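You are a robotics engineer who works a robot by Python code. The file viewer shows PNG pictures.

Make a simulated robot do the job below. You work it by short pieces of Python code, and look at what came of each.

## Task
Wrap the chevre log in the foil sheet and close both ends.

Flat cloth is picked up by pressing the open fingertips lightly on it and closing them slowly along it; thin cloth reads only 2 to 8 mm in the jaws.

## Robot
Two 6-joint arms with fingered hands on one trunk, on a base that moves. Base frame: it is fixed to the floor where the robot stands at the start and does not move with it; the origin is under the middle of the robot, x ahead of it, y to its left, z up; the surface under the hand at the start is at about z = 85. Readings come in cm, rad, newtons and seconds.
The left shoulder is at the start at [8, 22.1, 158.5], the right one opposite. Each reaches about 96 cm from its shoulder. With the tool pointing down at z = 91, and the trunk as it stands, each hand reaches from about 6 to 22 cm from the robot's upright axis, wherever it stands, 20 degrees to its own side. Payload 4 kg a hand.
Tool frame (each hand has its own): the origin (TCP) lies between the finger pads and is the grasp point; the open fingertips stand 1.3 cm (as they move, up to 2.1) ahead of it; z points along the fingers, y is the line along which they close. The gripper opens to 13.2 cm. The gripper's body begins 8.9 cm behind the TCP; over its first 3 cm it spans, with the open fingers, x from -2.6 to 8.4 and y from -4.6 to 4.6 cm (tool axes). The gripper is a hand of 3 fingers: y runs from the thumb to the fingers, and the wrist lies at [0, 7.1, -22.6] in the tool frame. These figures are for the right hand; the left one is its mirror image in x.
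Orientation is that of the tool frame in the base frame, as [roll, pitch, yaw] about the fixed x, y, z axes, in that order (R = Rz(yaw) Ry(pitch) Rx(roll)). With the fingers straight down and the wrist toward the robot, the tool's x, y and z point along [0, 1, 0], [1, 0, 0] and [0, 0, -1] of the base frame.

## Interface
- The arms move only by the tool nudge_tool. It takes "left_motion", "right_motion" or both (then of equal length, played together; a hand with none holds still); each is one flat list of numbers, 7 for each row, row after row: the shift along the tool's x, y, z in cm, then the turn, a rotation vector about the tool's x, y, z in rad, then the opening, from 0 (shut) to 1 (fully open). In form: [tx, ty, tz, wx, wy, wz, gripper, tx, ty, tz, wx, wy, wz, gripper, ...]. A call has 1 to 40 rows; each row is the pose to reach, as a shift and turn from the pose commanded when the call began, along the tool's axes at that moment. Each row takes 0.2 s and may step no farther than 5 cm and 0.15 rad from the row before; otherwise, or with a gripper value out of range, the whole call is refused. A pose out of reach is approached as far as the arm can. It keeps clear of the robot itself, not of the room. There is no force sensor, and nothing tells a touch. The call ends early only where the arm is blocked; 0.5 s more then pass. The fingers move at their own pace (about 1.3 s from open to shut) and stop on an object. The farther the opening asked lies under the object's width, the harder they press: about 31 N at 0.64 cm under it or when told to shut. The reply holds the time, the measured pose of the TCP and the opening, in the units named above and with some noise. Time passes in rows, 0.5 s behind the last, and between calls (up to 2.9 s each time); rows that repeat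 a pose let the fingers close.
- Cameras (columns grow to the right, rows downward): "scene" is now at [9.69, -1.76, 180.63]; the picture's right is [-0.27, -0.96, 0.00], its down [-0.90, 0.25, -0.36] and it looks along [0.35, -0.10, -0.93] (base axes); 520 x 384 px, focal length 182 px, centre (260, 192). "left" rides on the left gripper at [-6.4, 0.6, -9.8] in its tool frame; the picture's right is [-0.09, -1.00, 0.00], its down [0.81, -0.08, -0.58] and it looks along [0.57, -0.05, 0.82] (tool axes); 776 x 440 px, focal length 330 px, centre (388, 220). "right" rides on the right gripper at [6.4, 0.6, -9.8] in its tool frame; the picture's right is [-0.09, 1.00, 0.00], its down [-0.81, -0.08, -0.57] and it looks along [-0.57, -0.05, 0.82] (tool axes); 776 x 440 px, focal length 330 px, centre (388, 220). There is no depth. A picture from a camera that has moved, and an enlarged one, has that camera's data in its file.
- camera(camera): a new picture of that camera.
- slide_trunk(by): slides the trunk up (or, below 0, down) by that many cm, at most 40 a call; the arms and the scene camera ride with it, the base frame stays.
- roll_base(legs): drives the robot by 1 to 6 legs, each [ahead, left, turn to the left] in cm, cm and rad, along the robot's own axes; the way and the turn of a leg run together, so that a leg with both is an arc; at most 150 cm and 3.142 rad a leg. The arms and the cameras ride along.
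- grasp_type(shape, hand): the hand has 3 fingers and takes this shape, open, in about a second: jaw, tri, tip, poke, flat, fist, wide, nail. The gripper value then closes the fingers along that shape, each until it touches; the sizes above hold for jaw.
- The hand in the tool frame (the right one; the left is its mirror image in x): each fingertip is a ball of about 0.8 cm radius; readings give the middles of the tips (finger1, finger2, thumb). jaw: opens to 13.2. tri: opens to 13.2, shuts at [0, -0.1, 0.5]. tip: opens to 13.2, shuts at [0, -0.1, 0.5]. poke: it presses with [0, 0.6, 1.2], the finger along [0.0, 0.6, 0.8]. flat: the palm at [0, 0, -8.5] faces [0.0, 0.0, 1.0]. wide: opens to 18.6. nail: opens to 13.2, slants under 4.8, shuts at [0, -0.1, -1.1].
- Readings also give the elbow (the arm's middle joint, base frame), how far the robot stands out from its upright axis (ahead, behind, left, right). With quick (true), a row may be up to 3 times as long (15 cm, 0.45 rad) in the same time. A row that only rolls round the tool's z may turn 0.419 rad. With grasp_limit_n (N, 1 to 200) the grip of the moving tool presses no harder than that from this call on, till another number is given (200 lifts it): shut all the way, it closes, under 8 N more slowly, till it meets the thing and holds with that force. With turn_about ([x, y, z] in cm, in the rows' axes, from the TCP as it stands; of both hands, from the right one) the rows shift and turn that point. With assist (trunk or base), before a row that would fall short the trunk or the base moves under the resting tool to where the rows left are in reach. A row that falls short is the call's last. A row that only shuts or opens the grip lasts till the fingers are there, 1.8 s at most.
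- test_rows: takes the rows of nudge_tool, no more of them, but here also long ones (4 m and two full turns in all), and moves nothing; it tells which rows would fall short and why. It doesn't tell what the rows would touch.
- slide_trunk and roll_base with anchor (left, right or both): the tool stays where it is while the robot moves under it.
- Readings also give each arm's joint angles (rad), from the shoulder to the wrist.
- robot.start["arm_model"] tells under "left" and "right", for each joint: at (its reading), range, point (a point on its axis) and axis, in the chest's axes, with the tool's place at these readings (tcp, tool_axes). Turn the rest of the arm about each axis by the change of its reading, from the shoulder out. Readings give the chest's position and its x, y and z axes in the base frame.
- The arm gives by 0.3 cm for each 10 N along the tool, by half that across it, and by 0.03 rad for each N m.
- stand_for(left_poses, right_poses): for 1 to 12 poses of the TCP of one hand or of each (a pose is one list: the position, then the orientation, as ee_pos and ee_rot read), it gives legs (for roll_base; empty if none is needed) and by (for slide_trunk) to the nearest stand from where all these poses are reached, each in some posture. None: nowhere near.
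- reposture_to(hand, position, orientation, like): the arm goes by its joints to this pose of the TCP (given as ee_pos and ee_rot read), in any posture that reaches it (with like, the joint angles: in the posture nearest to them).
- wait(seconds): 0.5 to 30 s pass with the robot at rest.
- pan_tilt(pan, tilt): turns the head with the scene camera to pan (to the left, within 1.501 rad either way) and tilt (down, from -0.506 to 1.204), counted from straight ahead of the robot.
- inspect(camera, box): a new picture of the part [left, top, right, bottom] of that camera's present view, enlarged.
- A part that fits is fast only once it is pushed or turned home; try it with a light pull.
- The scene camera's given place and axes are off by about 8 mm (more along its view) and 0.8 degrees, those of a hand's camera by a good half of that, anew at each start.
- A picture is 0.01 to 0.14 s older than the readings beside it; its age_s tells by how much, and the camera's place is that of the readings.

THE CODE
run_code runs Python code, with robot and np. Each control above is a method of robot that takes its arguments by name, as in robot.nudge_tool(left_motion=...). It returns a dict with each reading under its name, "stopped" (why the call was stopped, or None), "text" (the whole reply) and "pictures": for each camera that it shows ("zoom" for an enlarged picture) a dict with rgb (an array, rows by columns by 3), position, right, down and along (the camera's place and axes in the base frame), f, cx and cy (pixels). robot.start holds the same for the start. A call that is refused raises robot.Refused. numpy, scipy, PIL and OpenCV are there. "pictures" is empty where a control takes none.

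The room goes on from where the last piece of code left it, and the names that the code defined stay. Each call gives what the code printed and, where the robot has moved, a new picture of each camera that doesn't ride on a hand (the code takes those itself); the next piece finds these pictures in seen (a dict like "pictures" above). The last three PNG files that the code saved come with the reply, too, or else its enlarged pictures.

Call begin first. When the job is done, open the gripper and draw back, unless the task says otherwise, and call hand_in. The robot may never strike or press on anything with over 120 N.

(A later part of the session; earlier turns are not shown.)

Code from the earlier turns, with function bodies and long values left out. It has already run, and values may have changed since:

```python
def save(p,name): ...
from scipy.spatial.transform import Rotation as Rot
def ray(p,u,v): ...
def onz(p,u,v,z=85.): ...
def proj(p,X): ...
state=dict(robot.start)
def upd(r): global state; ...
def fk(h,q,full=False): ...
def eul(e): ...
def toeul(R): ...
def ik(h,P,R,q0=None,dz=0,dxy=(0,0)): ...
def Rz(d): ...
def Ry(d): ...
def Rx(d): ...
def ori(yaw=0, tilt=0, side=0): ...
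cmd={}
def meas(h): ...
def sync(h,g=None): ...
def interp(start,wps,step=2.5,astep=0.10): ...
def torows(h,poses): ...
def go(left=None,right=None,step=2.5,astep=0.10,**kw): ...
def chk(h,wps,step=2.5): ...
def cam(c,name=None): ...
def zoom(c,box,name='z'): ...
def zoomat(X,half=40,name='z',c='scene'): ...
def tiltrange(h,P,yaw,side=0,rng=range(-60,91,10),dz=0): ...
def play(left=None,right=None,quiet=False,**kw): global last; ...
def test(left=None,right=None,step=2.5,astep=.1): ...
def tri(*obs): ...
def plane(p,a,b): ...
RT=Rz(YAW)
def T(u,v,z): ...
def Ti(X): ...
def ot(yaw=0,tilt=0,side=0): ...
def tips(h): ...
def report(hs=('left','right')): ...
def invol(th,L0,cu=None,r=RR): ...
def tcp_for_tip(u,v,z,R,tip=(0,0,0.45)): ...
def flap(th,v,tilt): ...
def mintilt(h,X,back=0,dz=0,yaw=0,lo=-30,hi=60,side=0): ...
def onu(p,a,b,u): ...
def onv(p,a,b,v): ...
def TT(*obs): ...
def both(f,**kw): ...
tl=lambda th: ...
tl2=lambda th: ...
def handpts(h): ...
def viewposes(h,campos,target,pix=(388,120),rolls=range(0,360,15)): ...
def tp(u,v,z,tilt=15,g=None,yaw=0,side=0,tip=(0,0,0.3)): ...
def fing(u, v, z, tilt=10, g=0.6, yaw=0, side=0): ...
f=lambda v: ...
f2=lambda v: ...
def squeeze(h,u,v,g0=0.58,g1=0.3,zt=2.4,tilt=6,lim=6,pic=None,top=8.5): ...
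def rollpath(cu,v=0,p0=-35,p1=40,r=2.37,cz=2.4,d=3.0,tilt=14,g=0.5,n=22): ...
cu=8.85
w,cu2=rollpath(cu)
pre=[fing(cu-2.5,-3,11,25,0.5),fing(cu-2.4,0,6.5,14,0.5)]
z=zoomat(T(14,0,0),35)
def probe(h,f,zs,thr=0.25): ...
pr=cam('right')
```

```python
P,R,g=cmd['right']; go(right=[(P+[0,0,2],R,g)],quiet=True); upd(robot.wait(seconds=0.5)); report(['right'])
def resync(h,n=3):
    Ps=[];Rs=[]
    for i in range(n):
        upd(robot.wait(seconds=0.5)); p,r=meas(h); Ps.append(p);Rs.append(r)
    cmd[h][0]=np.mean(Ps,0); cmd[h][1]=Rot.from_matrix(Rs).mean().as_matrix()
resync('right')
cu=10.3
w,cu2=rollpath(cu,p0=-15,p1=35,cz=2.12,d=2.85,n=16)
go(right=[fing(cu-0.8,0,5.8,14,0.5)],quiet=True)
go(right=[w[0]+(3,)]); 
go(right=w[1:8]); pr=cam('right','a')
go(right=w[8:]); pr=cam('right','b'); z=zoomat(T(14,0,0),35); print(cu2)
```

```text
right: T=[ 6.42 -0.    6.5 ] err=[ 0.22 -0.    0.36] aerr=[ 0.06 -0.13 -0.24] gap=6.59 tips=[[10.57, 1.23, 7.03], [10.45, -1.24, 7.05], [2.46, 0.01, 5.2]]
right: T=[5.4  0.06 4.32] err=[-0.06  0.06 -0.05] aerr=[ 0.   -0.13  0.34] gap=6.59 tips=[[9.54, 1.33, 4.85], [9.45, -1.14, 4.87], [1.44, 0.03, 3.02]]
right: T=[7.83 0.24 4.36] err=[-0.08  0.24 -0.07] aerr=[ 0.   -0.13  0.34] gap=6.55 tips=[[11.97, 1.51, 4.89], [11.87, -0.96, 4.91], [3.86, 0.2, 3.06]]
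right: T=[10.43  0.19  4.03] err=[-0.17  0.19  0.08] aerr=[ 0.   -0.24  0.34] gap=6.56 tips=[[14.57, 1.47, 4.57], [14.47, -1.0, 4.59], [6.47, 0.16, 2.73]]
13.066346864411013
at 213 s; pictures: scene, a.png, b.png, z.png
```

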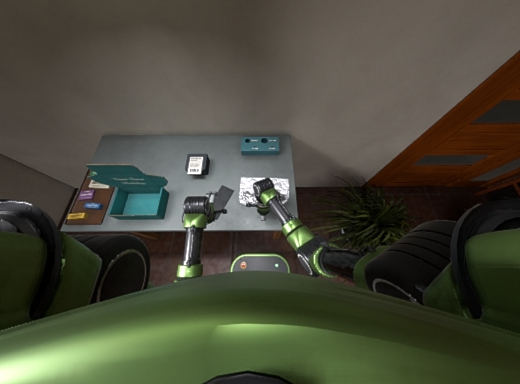

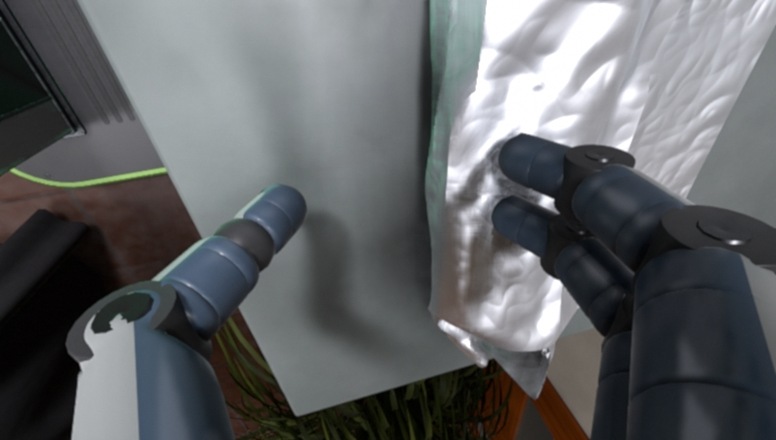

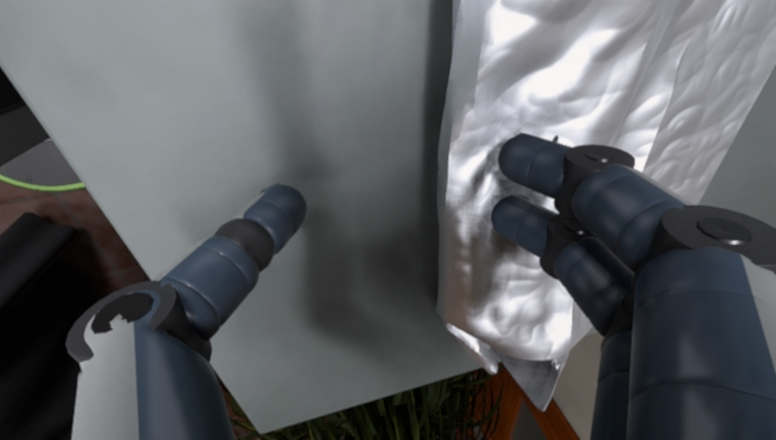

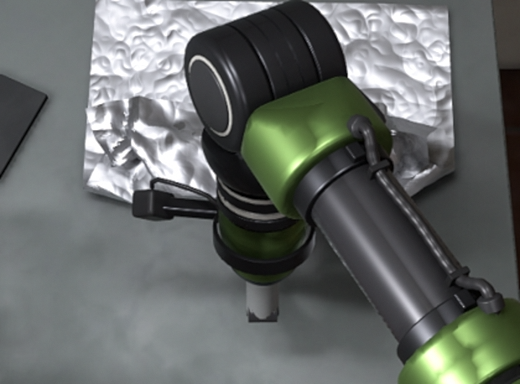

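```python
go(right=[fing(14.4,0,7,14,0.55),fing(19,0,11,20,0.6)],quiet=True)
pr=cam('right')
go(right=[tp(5,-20,13,35,0.6)],quiet=True)
z=zoomat(T(18,0,0),35)
def mintilt2(h,X,du,dv,lo=-35,hi=30):
    d=RT[:2,0]*du+RT[:2,1]*dv
    q=np.array([0,.3,0,1,0,-1.5,0.]); res=None;top=None
    for t in range(hi,lo-1,-3):
        q,e=ik(h,X,ot(0,t),q,dxy=d)
        if e<0.05:
            res=t; top=t if top is None else top
        elif res is not None: break
    return top,res
for u in (6,9,12,15,18,21):
    print(u,[(dv,mintilt2('right',T(u,0,2.9),0,dv)) for dv in (-4,0,4,8,12)])
```

```text
6 [(-4, (30, -18)), (0, (30, -6)), (4, (30, 0)), (8, (30, 3)), (12, (30, 3))]
9 [(-4, (30, -12)), (0, (30, -15)), (4, (30, -3)), (8, (30, 0)), (12, (30, 3))]
12 [(-4, (30, -9)), (0, (30, -12)), (4, (30, -15)), (8, (30, -3)), (12, (30, 0))]
15 [(-4, (30, -3)), (0, (30, -6)), (4, (30, -9)), (8, (30, -12)), (12, (30, -12))]
18 [(-4, (30, 3)), (0, (30, 0)), (4, (30, -3)), (8, (30, -6)), (12, (30, -6))]
21 [(-4, (30, 9)), (0, (30, 6)), (4, (30, 3)), (8, (30, 0)), (12, (30, 0))]
at 218 s; pictures: scene, right.png, z.png
```

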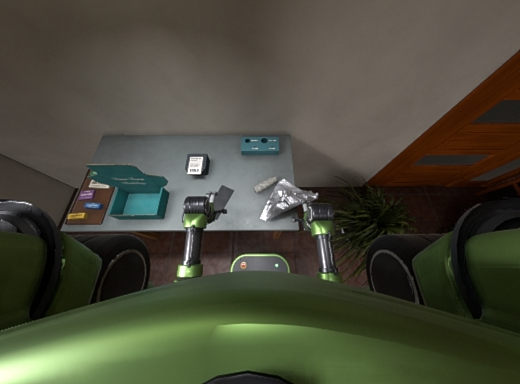

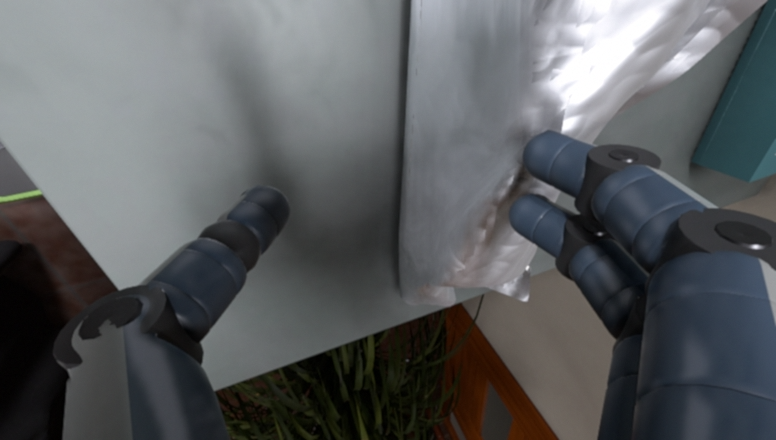

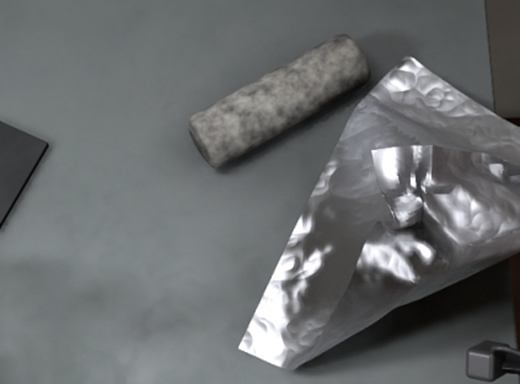

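```python
report()
pr=cam('right'); z=zoomat(T(14,-14,0),45); z2=zoomat(T(10,-22,5),22,'z2')
```

```text
left: T=[ 8.98 24.05 15.18] err=[-0.02  0.    0.  ] aerr=[0.06 0.06 0.06] gap=7.78 tips=[[12.92, 22.91, 17.84], [12.93, 25.24, 17.82], [5.53, 24.01, 11.81]]
right: T=[  4.79 -19.92  13.02] err=[-0.04  0.08 -0.23] aerr=[ 0.11 -0.27  0.11] gap=7.8 tips=[[8.96, -18.73, 15.36], [8.94, -21.17, 15.27], [1.11, -19.9, 9.94]]
at 219 s; pictures: right.png, z.png, z2.png
```

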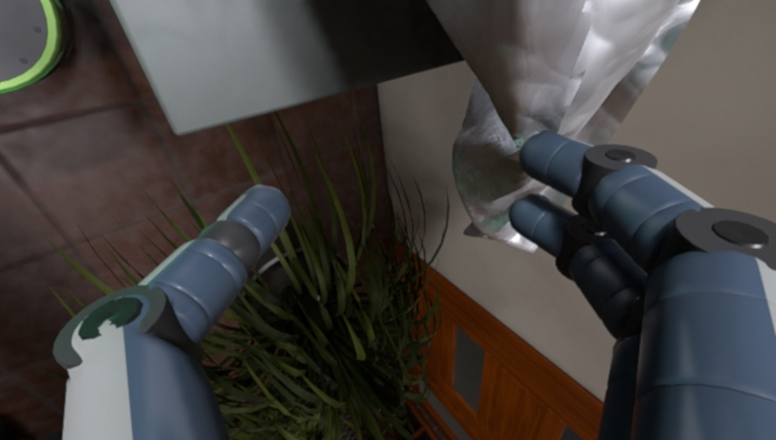

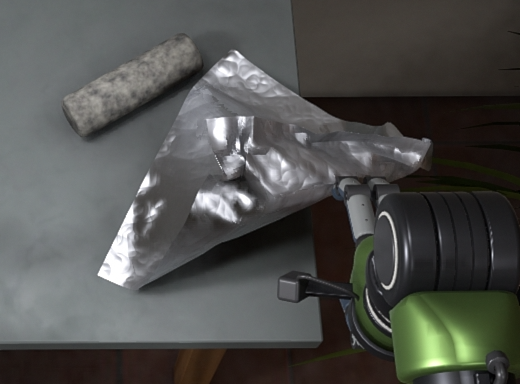

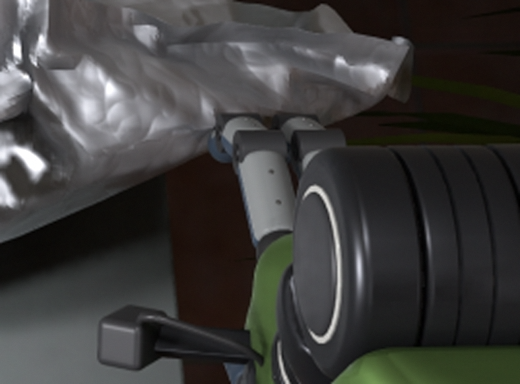

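```python
a=zoom('right',[430,60,690,270],'a')
b=zoomat(T(22,-2,2),18,'b')
for uv in [(62,105),(85,135),(185,35),(203,62)]: print(Ti(onz(z,*uv,87.2)))
```

```text
[22.68  5.69  2.2 ]
[19.43  3.38  2.2 ]
[30.61 -6.81  2.2 ]
[27.49 -8.53  2.2 ]
at 219 s; pictures: a.png, b.png
```

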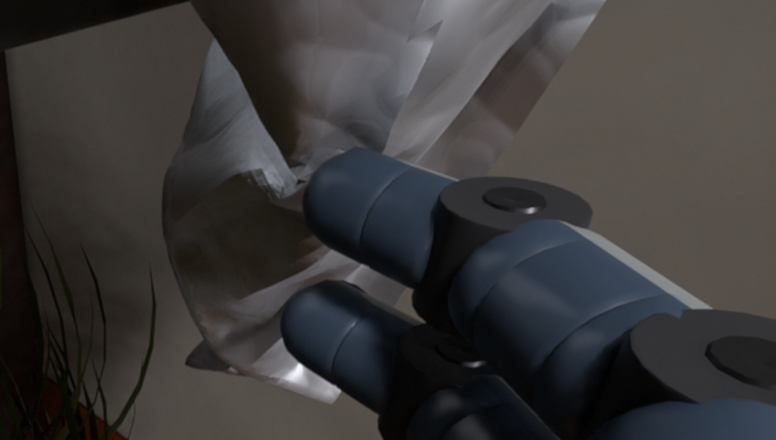

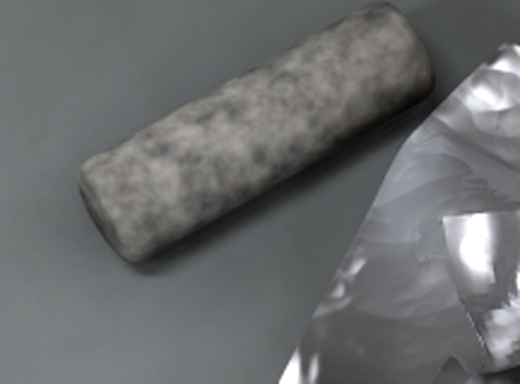

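```python
go(left=[tp(0,30,16,40,0.6)],quiet=True)
P,R,g=cmd['right']
go(right=[(P+RT@np.array([-3,4,0]),R,g),(P+RT@np.array([-3.5,12,0]),R,g)],step=0.8)
pr=cam('right'); z=zoomat(T(13,-3,0),45)
```

```text
STOPPED: None ["left hand out of reach, approached as far as the arm can: row 5 (row 5: the arm would meet the robot's body; short by 2.5 cm and 0.0 rad)"]
left: T=[ 1.98 28.57 15.89] err=[ 2.17 -1.43 -0.34] aerr=[-0.11  0.15 -0.12] gap=7.78 tips=[[5.91, 27.43, 18.55], [5.92, 29.76, 18.53], [-1.48, 28.53, 12.52]]
right: T=[ 1.16 -7.97 13.37] err=[-0.17  0.03  0.12] aerr=[ 0.06 -0.27  0.05] gap=7.8 tips=[[5.33, -6.78, 15.71], [5.31, -9.22, 15.62], [-2.52, -7.95, 10.29]]
at 225 s; pictures: scene, right.png, z.png
```

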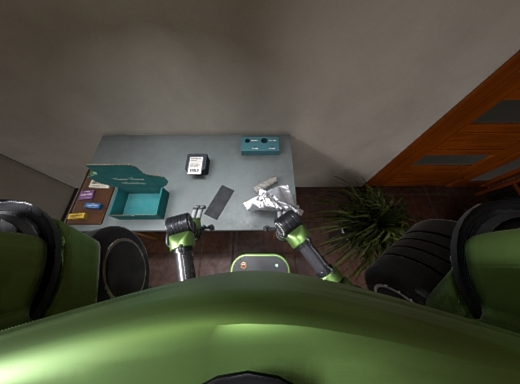

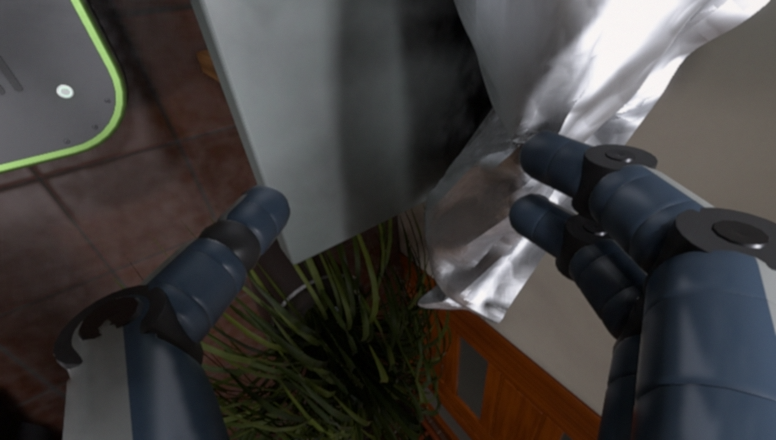

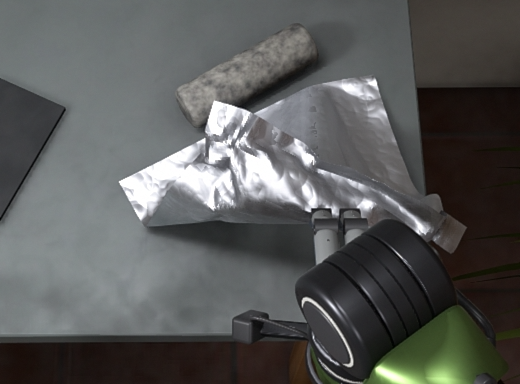

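```python
r=upd(robot.roll_base(legs=[[-10,0,0]],anchor='right')); print(r['stopped'],state['robot x, y, heading'])
resync('right',2); resync('left',1); report()
go(right=[fing(2,-6.5,12,35,0.6),fing(-1,-5,7.5,38,0.6)],step=0.8)
pr=cam('right'); z=zoomat(T(12,-1,0),42)
```

```text
None [-12.3, -14.0, 0.058]
left: T=[-7.8  28.48 15.85] err=[0. 0. 0.] aerr=[ 0. -0.  0.] gap=7.78 tips=[[-3.87, 27.34, 18.51], [-3.86, 29.67, 18.49], [-11.26, 28.44, 12.48]]
right: T=[ 1.36 -8.03 13.37] err=[-0. -0.  0.] aerr=[-0. -0.  0.] gap=7.8 tips=[[5.54, -6.86, 15.7], [5.51, -9.3, 15.61], [-2.33, -8.01, 10.3]]
right: T=[-5.09 -4.9   4.93] err=[-0.03  0.1  -0.03] aerr=[-0.06 -0.02  0.05] gap=7.79 tips=[[-1.03, -3.7, 7.47], [-1.05, -6.14, 7.38], [-8.61, -4.88, 1.68]]
at 233 s; pictures: scene, right.png, z.png
```

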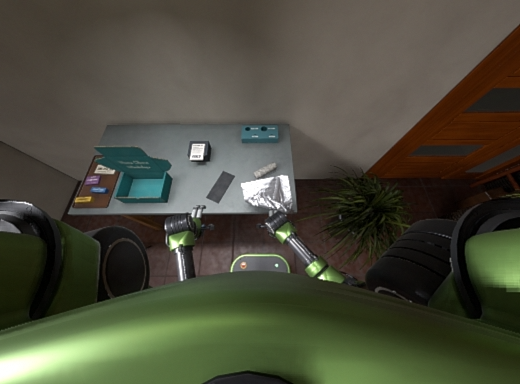

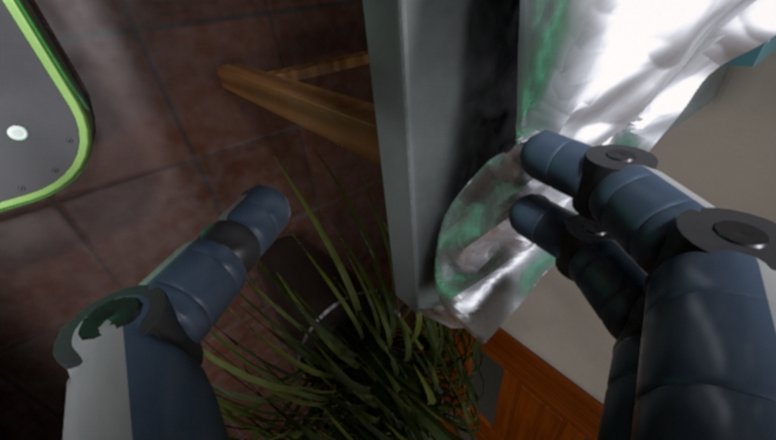

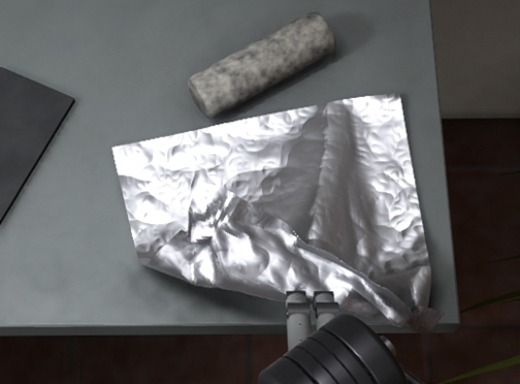

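```python
go(right=[fing(-2.0,-4,3.0,42,0.6)],step=0.8)
pr=cam('right','a')
go(right=[fing(-2.0,-4,3.0,42,g) for g in np.linspace(0.6,1,8)]+[(None,None,None,3)])
pr=cam('right','b'); z=zoomat(T(10,-1,0),42)
```

```text
right: T=[-5.88 -3.79  0.11] err=[-0.01  0.21 -0.08] aerr=[-0.11  0.08 -0.12] gap=7.79 tips=[[-2.01, -2.6, 2.92], [-2.02, -5.04, 2.83], [-9.18, -3.77, -3.37]]
right: T=[-7.86 -4.   -1.77] err=[-0.03 -0.   -0.19] aerr=[-0.11  0.08 -0.12] gap=13.17 tips=[[-1.92, -2.8, 2.78], [-2.03, -5.13, 2.75], [-13.22, -3.9, -7.04]]
at 237 s; pictures: scene, a.png, b.png, z.png
```

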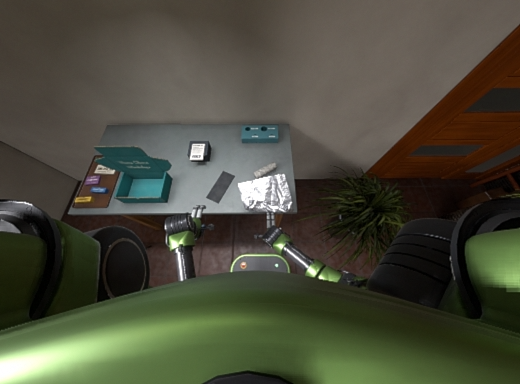

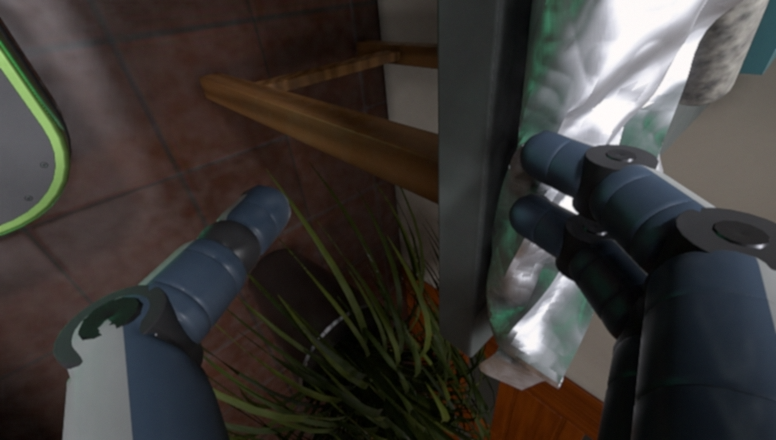

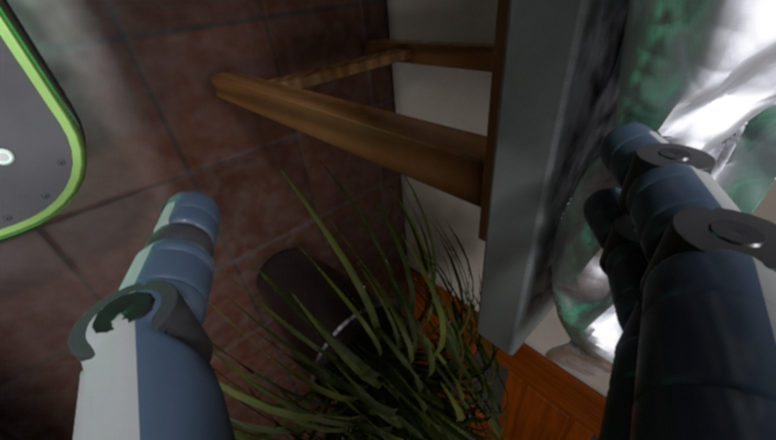

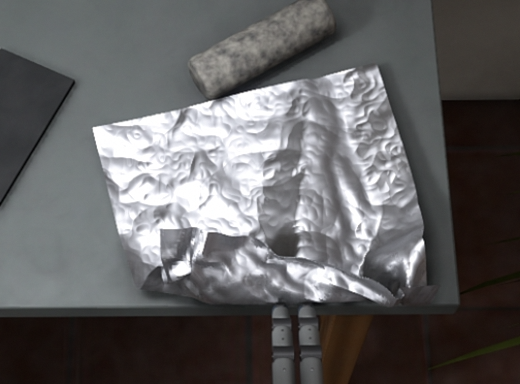

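```python
go(right=[fing(-4.0,-4,3.0,42,1)],step=0.5)
pr=cam('right','b'); z=zoomat(T(10,-1,0),42)
```

```text
right: T=[-9.85 -4.08 -1.73] err=[-0.02 -0.08 -0.15] aerr=[-0.11  0.08 -0.12] gap=13.17 tips=[[-3.91, -2.89, 2.82], [-4.02, -5.22, 2.79], [-15.21, -3.98, -7.0]]
at 239 s; pictures: scene, b.png, z.png
```

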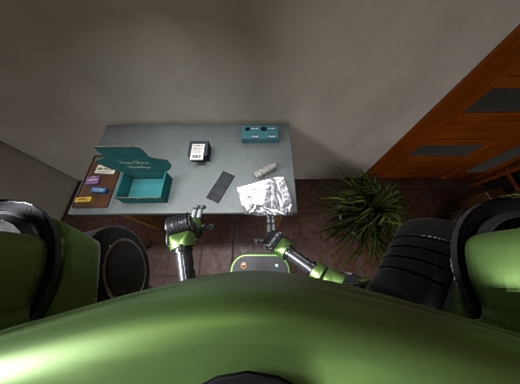

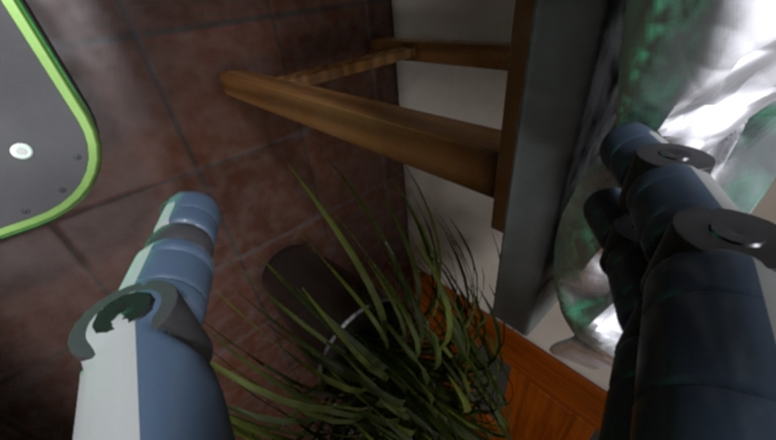

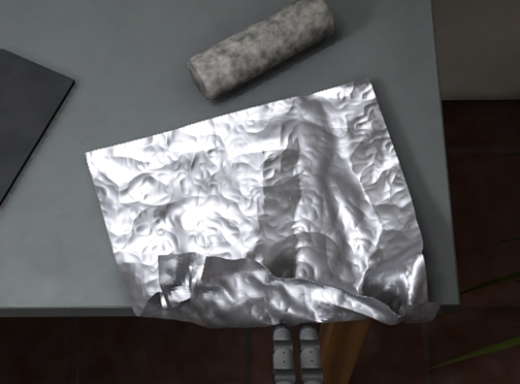

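```python
wl=[tp(3,22,15,30,0.3,yaw=20),tp(7,8,12,5,0.02,yaw=70),tp(7,-2.5,9,0,0.02,yaw=90)]
chk('left',wl+[tp(5,-2.5,0.7,0,0.02,yaw=90)])
if test(left=wl):
    go(left=wl); pl=cam('left'); 
    u,v=proj(pl,T(-3.2,-2.9,2.5)); print(u,v)
    z=zoomat(T(10,-1,0),42)
```

```text
left worst 0.0 margin 0.08 q [-0.47  0.22  0.    1.04  0.73 -1.03  1.72]
left: T=[ 6.91 -2.45  9.51] err=[-0.09  0.05  0.21] aerr=[-0.03  0.   -0.27] gap=0.3 tips=[[8.12, -1.55, 8.98], [5.69, -1.57, 9.05], [6.84, -3.43, 9.03]]
382.14709824666784 273.72481093548873
at 243 s; pictures: scene, left.png, z.png
```

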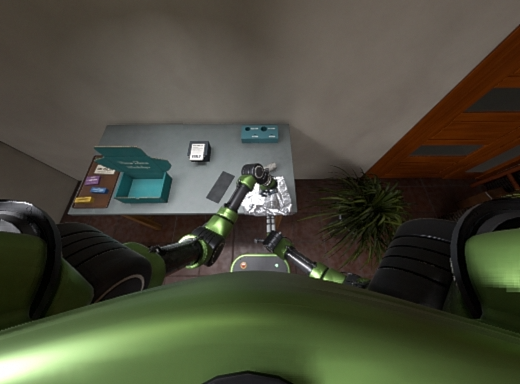

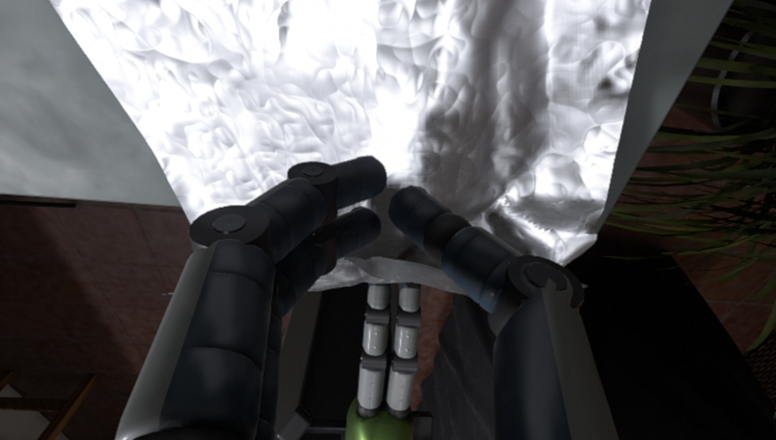

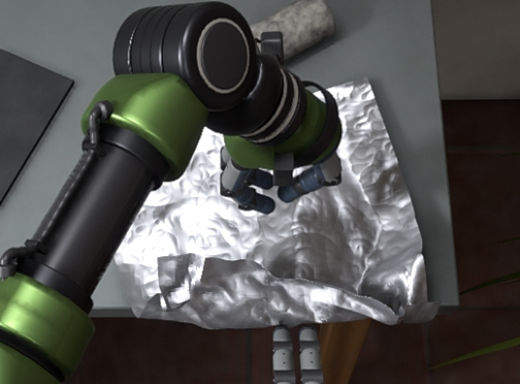

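```python
f=lambda zz:tp(6,-2.8,zz,0,0.02,yaw=90,tip=(0,0,0.48))
go(left=[f(4),f(1.4)],step=1,quiet=True)
probe('left',f,np.arange(1.2,0.4,-0.12),0.15)
pl=cam('left')
```

```text
1.2 tipz [1.18 1.25 1.23] tipu [7.3  4.87 6.02] err [0.08 0.   0.03] [-1.21, 0.91, 0.53]
1.08 tipz [1.14 1.21 1.19] tipu [7.23 4.79 5.95] err [ 0.01 -0.07  0.11] [-1.21, 0.91, 0.53]
0.96 tipz [1.04 1.11 1.09] tipu [7.23 4.8  5.95] err [0.01 0.14 0.13] [-1.21, 0.91, 0.53]
0.84 tipz [0.99 1.06 1.04] tipu [7.23 4.8  5.95] err [0.01 0.1  0.2 ] [-1.21, 0.91, 0.53]
at 248 s; pictures: scene, left.png
```

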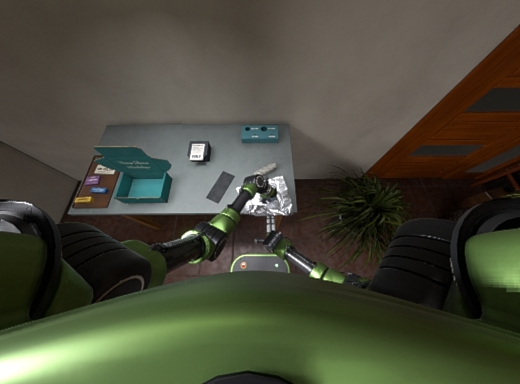

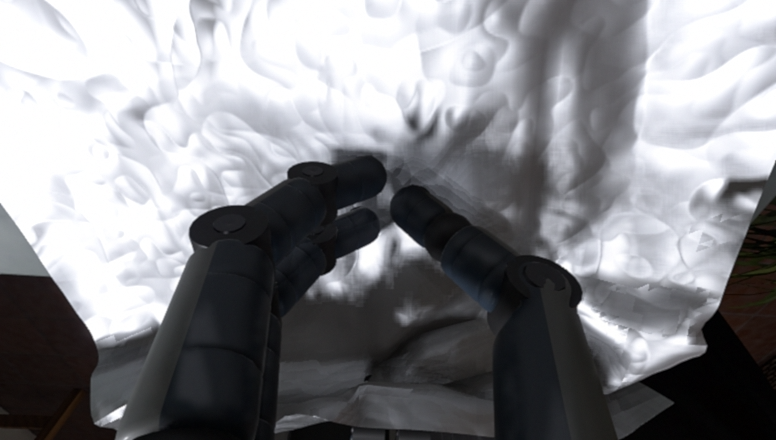

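```python
w=[fing(-4.0,-4,3.0,t,1) for t in np.linspace(42,72,8)]
if test(right=w+[fing(-8,-4,3.6,72,1)]):
    go(right=w); pr=cam('right','a')
    go(right=[fing(-5.5,-4,3.2,72,1)],step=0.3); report(['left'])
    pr=cam('right','b'); pl=cam('left')
```

```text
right: T=[-6.84 -3.95 -3.94] err=[-0.07  0.05 -0.06] aerr=[ 0.06 -0.17 -0.18] gap=13.17 tips=[[-4.0, -2.77, 2.99], [-4.08, -5.1, 2.9], [-8.81, -3.84, -11.19]]
right: T=[-8.17 -4.05 -3.8 ] err=[ 0.09 -0.05 -0.12] aerr=[ 0.    0.17 -0.24] gap=13.13 tips=[[-5.41, -2.85, 3.05], [-5.38, -5.19, 3.03], [-10.19, -3.94, -11.04]]
left: T=[ 5.87 -2.78  1.59] err=[-0.13  0.02  0.27] aerr=[-0.15  0.12 -0.44] gap=0.22 tips=[[7.08, -1.88, 1.06], [4.65, -1.89, 1.13], [5.8, -3.76, 1.11]]
at 252 s; pictures: scene, a.png, b.png, left.png
```

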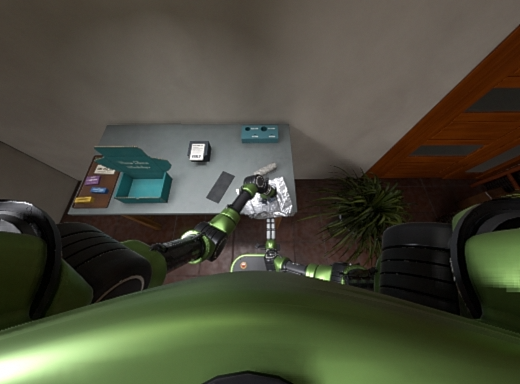

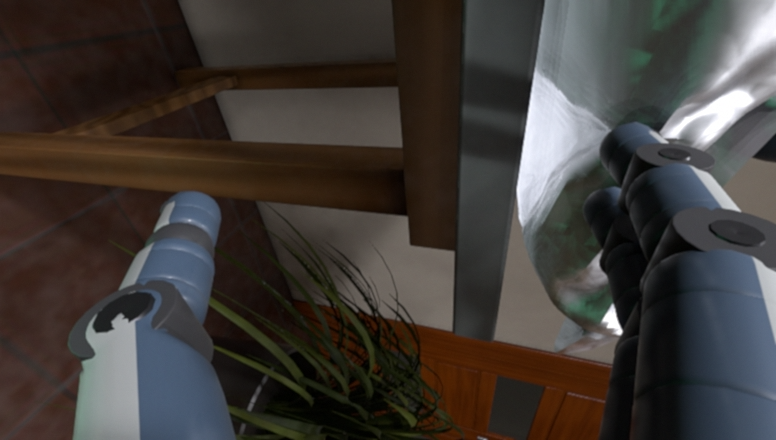

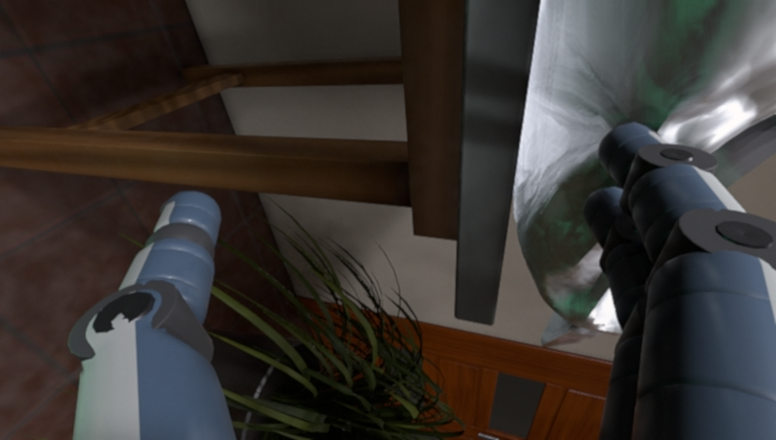

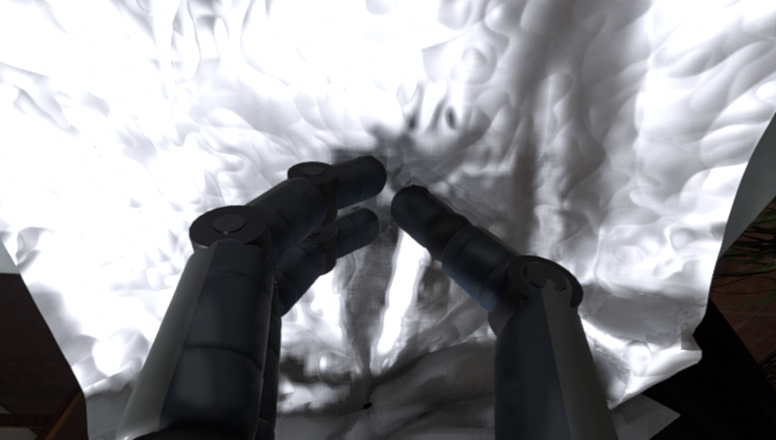

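```python
a=zoom('left',[300,360,440,440],'a')
go(right=[fing(-6.5,-4,3.3,72,1)],step=0.25); report(['left'])
pr=cam('right','b'); pl=cam('left')
```

```text
right: T=[-9.2  -4.07 -3.79] err=[ 0.06 -0.07 -0.21] aerr=[-0.   -0.17 -0.24] gap=13.18 tips=[[-6.31, -2.92, 3.12], [-6.44, -5.21, 3.05], [-11.17, -3.96, -11.04]]
left: T=[ 5.99 -2.74  1.64] err=[-0.01  0.06  0.32] aerr=[-0.03  0.   -0.33] gap=0.2 tips=[[7.2, -1.84, 1.11], [4.75, -1.94, 1.08], [6.02, -3.64, 1.27]]
at 255 s; pictures: scene, a.png, b.png, left.png
```

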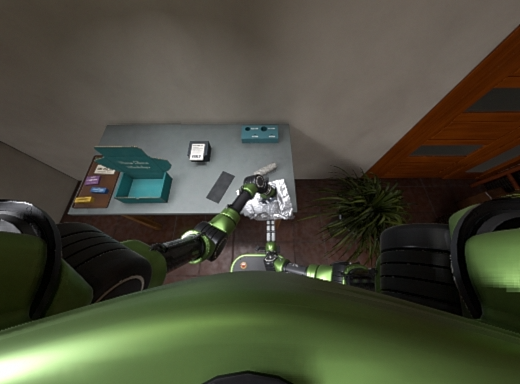

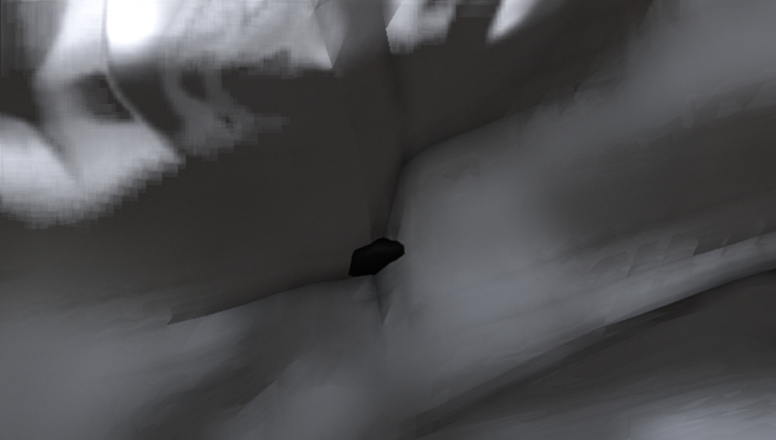

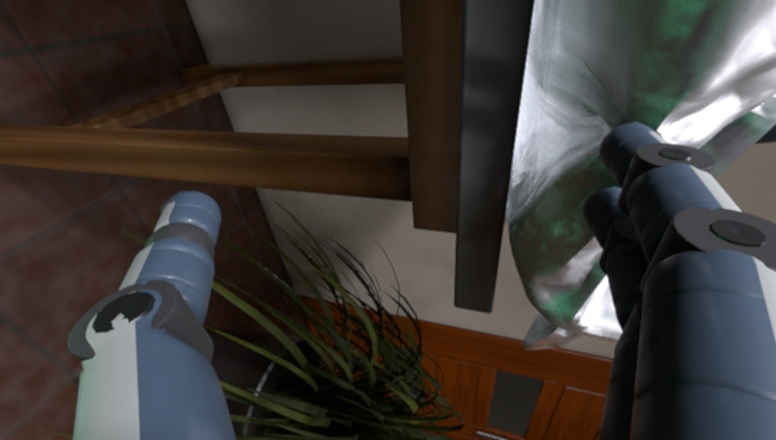

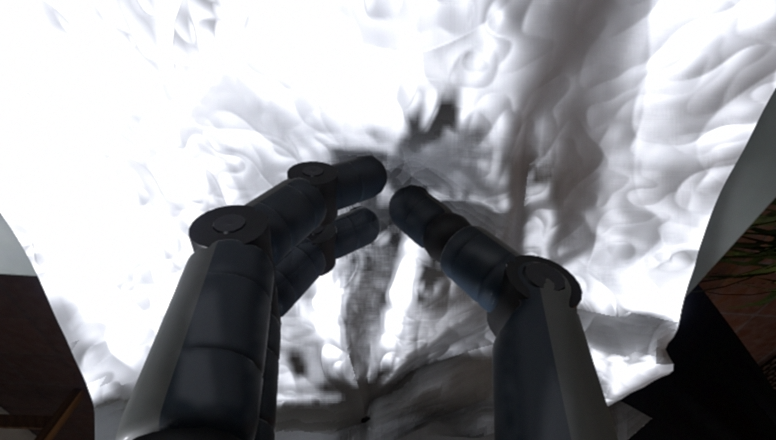

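```python
z=zoomat(T(10,-1,0),42); z2=zoomat(T(-3,-4,3),14,'z2')
a=zoom('right',[520,60,776,260],'a')
```

```text
at 255 s; pictures: z.png, z2.png, a.png
```

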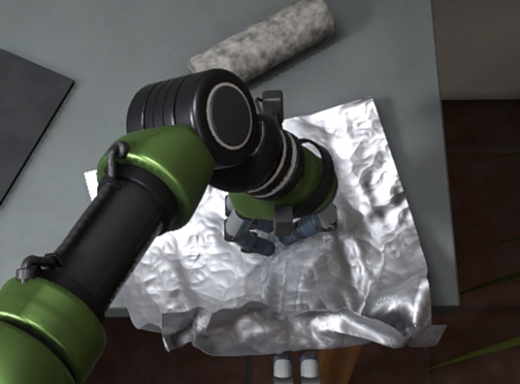

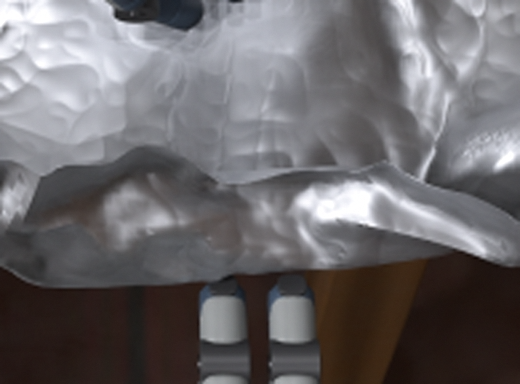

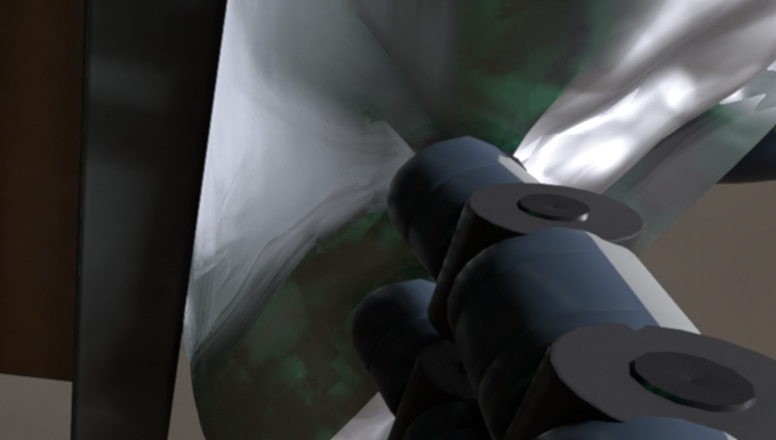

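```python
go(right=[fing(-6.2,-4,3.3,72,1)],step=0.3,quiet=True)
go(left=[f(3.0)],step=0.5); pl=cam('left','a')
go(left=[f(7.0)],step=1); go(left=[tp(6,-2.8,8,0,0.7,yaw=90,tip=(0,0,0.48),)+(5,)]); pl=cam('left')
z=zoomat(T(10,-1,0),42)
```

```text
left: T=[ 6.11 -2.89  3.51] err=[ 0.11 -0.09  0.03] aerr=[-0.03  0.   -0.33] gap=0.32 tips=[[7.32, -1.98, 2.98], [4.93, -1.96, 2.99], [6.09, -3.9, 3.08]]
left: T=[ 5.92 -2.85  7.7 ] err=[-0.08 -0.05  0.22] aerr=[-0.03 -0.06 -0.33] gap=0.32 tips=[[7.14, -1.94, 7.17], [4.75, -1.92, 7.18], [5.91, -3.86, 7.27]]
left: T=[ 5.94 -2.93  8.64] err=[-0.06 -0.13  0.16] aerr=[-0.03  0.   -0.33] gap=9.27 tips=[[7.14, 2.48, 8.15], [4.79, 2.52, 7.92], [5.88, -8.43, 8.25]]
at 261 s; pictures: scene, a.png, left.png, z.png
```

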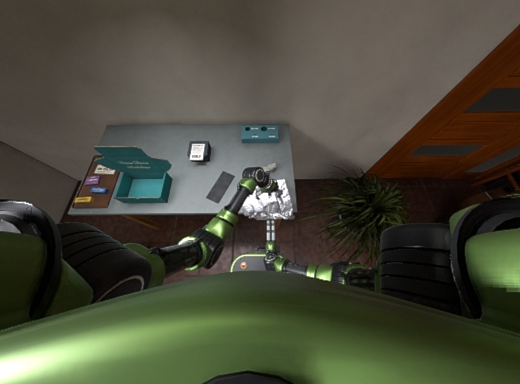

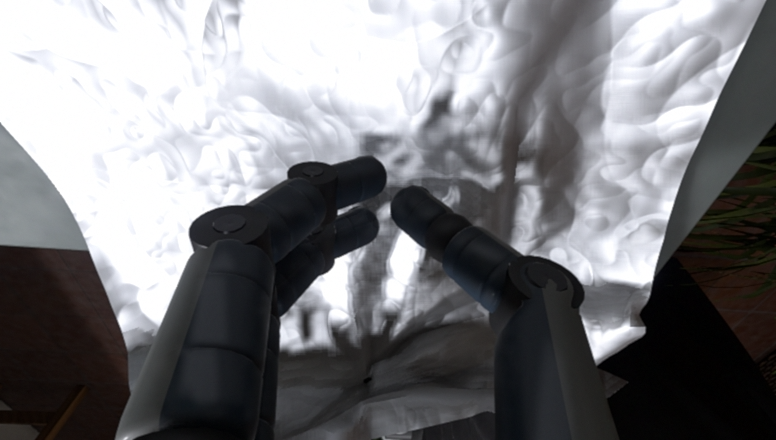

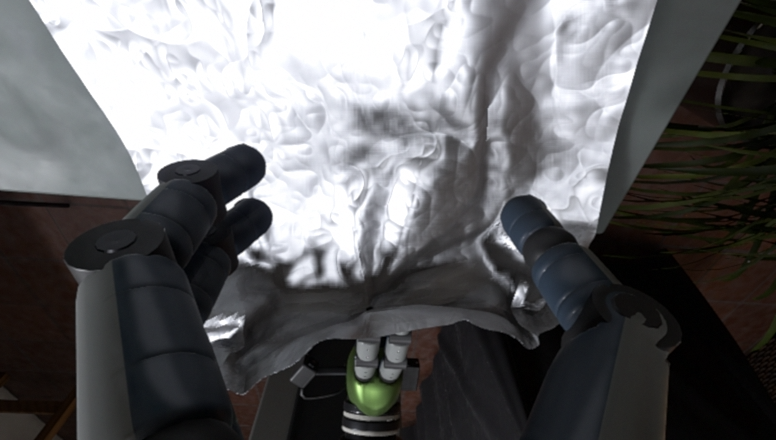

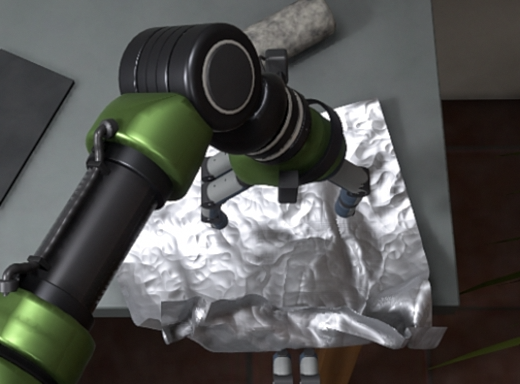

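```python
def fixs(p,du=0.7,dv=0.0):
    q=dict(p); q['position']=np.array(p['position'])+RT@np.array([du,dv,0]); return q
print('edge',TT((pl,368,338),(fixs(z),281,312)),'nail',TT((pl,368,308),(fixs(z),281,348)),TT((pl,470,322),(fixs(z),335,305)),TT((pl,322,342),(fixs(z),255,298)))
wl=[tp(4,-3,12,8,0.4,yaw=45),tp(-3,-3,11.5,20,0.4)]
chk('left',wl+[tp(-3.3,-3,5.5,15,0.4)])
if test(left=wl):
    go(left=wl); pl2=cam('left')
```

```text
edge (array([-2.91, -2.45,  7.56]), [0.1, 0.1]) nail (array([-4.91, -2.46,  3.89]), [0.01, 0.01]) (array([-1.96, -7.38,  6.94]), [0.55, 0.55]) (array([-2.04, -0.26,  8.53]), [0.05, 0.05])
left worst 0.0 margin 0.1 q [-0.72  0.1   0.    1.37  0.29 -1.8   0.74]
left: T=[-3.21 -3.01 11.95] err=[-0.11 -0.01  0.17] aerr=[-0.11 -0.03 -0.41] gap=5.22 tips=[[0.16, -4.25, 12.7], [0.1, -1.82, 12.65], [-6.34, -2.98, 10.34]]
at 265 s; pictures: scene, left.png
```

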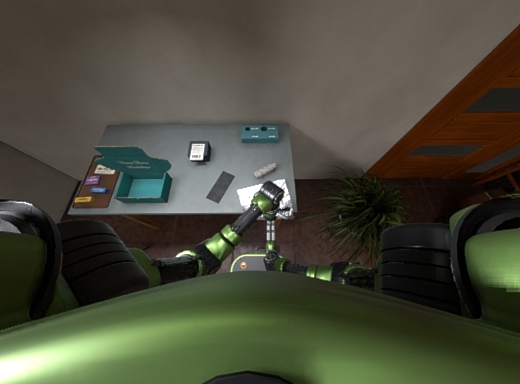

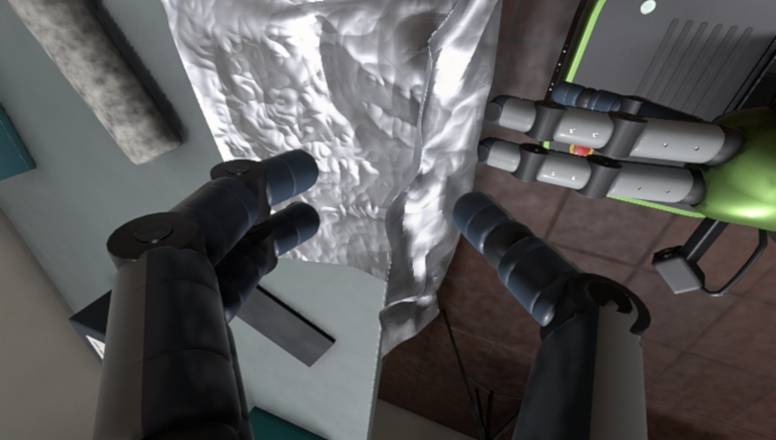

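```python
go(left=[tp(-2.7,-2.6,9.5,14,0.28,tip=(0,0,.45)),tp(-2.8,-2.6,7.2,12,0.28,tip=(0,0,.45)),tp(-3.3,-2.6,6.3,12,0.18,tip=(0,0,.45))],step=0.6)
pl=cam('left','a')
go(left=[(None,None,0,3),(None,None,0,5)],grasp_limit_n=25); print(state['left_fingertips'])
pl=cam('left');pr=cam('right')
```

```text
left: T=[-3.4  -2.56  6.87] err=[-0.    0.04  0.13] aerr=[ 0.23 -0.07 -0.29] gap=2.36 tips=[[-1.45, -3.73, 6.76], [-1.55, -1.32, 6.85], [-5.19, -2.53, 6.23]]
left: T=[-3.4  -2.55  6.87] err=[-0.    0.05  0.13] aerr=[ 0.23 -0.07 -0.29] gap=0.62 tips=[[-3.04, -3.72, 6.77], [-2.85, -1.34, 6.61], [-3.75, -2.59, 6.98]]
[[-1.17, 0.34, 0.17], [1.21, 0.47, 0.37], [-0.04, -0.32, -0.18]]
at 270 s; pictures: scene, a.png, left.png, right.png
```

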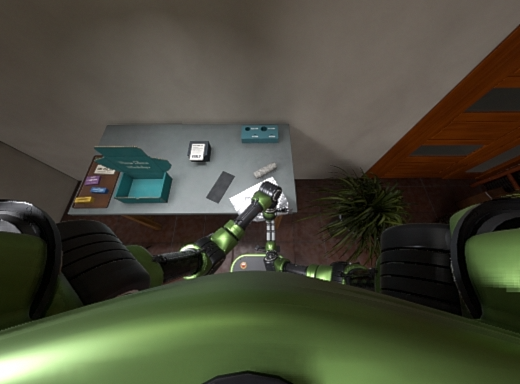

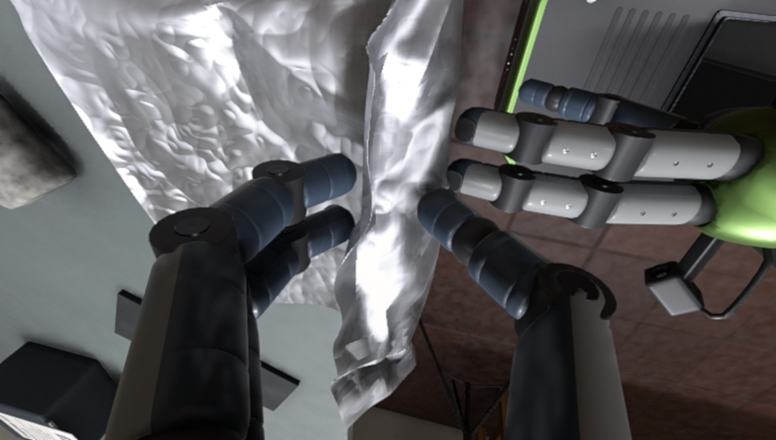

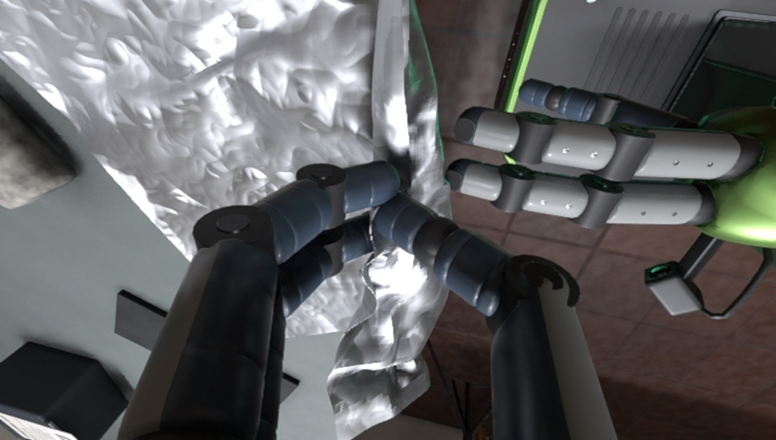

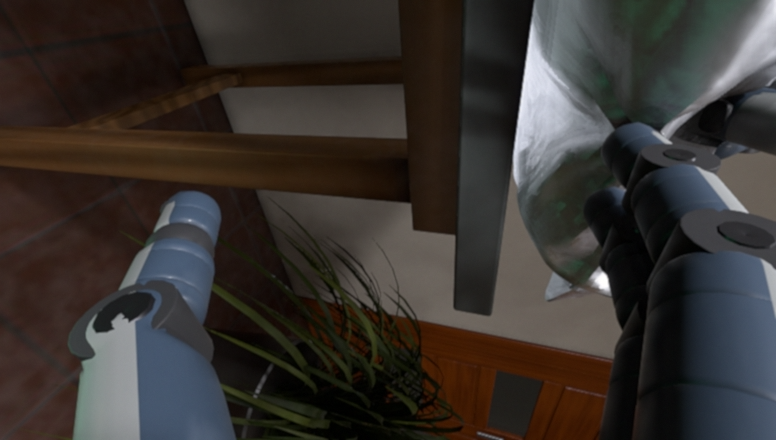

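```python
w=[tp(-5+3.3*np.cos(np.radians(a)),-2.6,3.7+3.3*np.sin(np.radians(a))-0.2,t,0,tip=(0,0,.45)) for a,t in zip(np.linspace(55,8,10),np.linspace(12,6,10))]
if test(left=w):
    go(left=w); report(['right']); pl=cam('left','a')
    for du in (0.4,0.8,1.2):
        if not go(right=[fing(-6.2-du,-4,3.3,72,1)],step=0.2): break
        report(['left'])
    pl=cam('left'); pr=cam('right')
```

```text
left: T=[-1.89 -2.59  4.6 ] err=[-0.11  0.01  0.19] aerr=[ 0.11  0.01 -0.41] gap=0.62 tips=[[-1.54, -3.76, 4.46], [-1.37, -1.39, 4.28], [-2.22, -2.63, 4.75]]
right: T=[-9.   -3.98 -3.62] err=[-0.04  0.02 -0.04] aerr=[-0.   -0.17 -0.24] gap=13.08 tips=[[-6.22, -2.79, 3.23], [-6.25, -5.12, 3.22], [-10.98, -3.87, -10.87]]
right: T=[-9.21 -3.91 -3.65] err=[ 0.15  0.09 -0.07] aerr=[ 0.    0.17 -0.18] gap=13.14 tips=[[-6.3, -2.7, 3.12], [-6.41, -5.05, 3.18], [-11.23, -3.8, -10.89]]
left: T=[-1.91 -2.58  4.6 ] err=[-0.13  0.02  0.19] aerr=[ 0.11  0.01 -0.41] gap=0.57 tips=[[-1.56, -3.75, 4.46], [-1.39, -1.37, 4.28], [-2.24, -2.62, 4.75]]
right: T=[-9.56 -4.03 -3.74] err=[ 0.21 -0.03 -0.16] aerr=[ 0.    0.4  -0.01] gap=13.14 tips=[[-6.69, -2.82, 3.0], [-6.73, -5.16, 3.08], [-11.6, -3.93, -10.97]]
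left: T=[-1.9  -2.5   4.66] err=[-0.12  0.1   0.25] aerr=[ 0.12  0.12 -0.41] gap=0.48 tips=[[-1.55, -3.67, 4.52], [-1.5, -1.29, 4.37], [-2.24, -2.5, 4.57]]
right: T=[-10.16  -4.08  -3.64] err=[ 0.   -0.08 -0.06] aerr=[ 0.06 -0.05 -0.18] gap=13.05 tips=[[-7.5, -2.86, 3.42], [-7.39, -5.23, 3.2], [-12.15, -3.97, -10.89]]
left: T=[-1.75 -2.56  4.44] err=[0.02 0.04 0.03] aerr=[ 0.11 -0.11 -0.41] gap=0.43 tips=[[-1.29, -3.76, 4.24], [-1.35, -1.35, 4.15], [-2.1, -2.56, 4.35]]
at 276 s; pictures: scene, a.png, left.png, right.png
```

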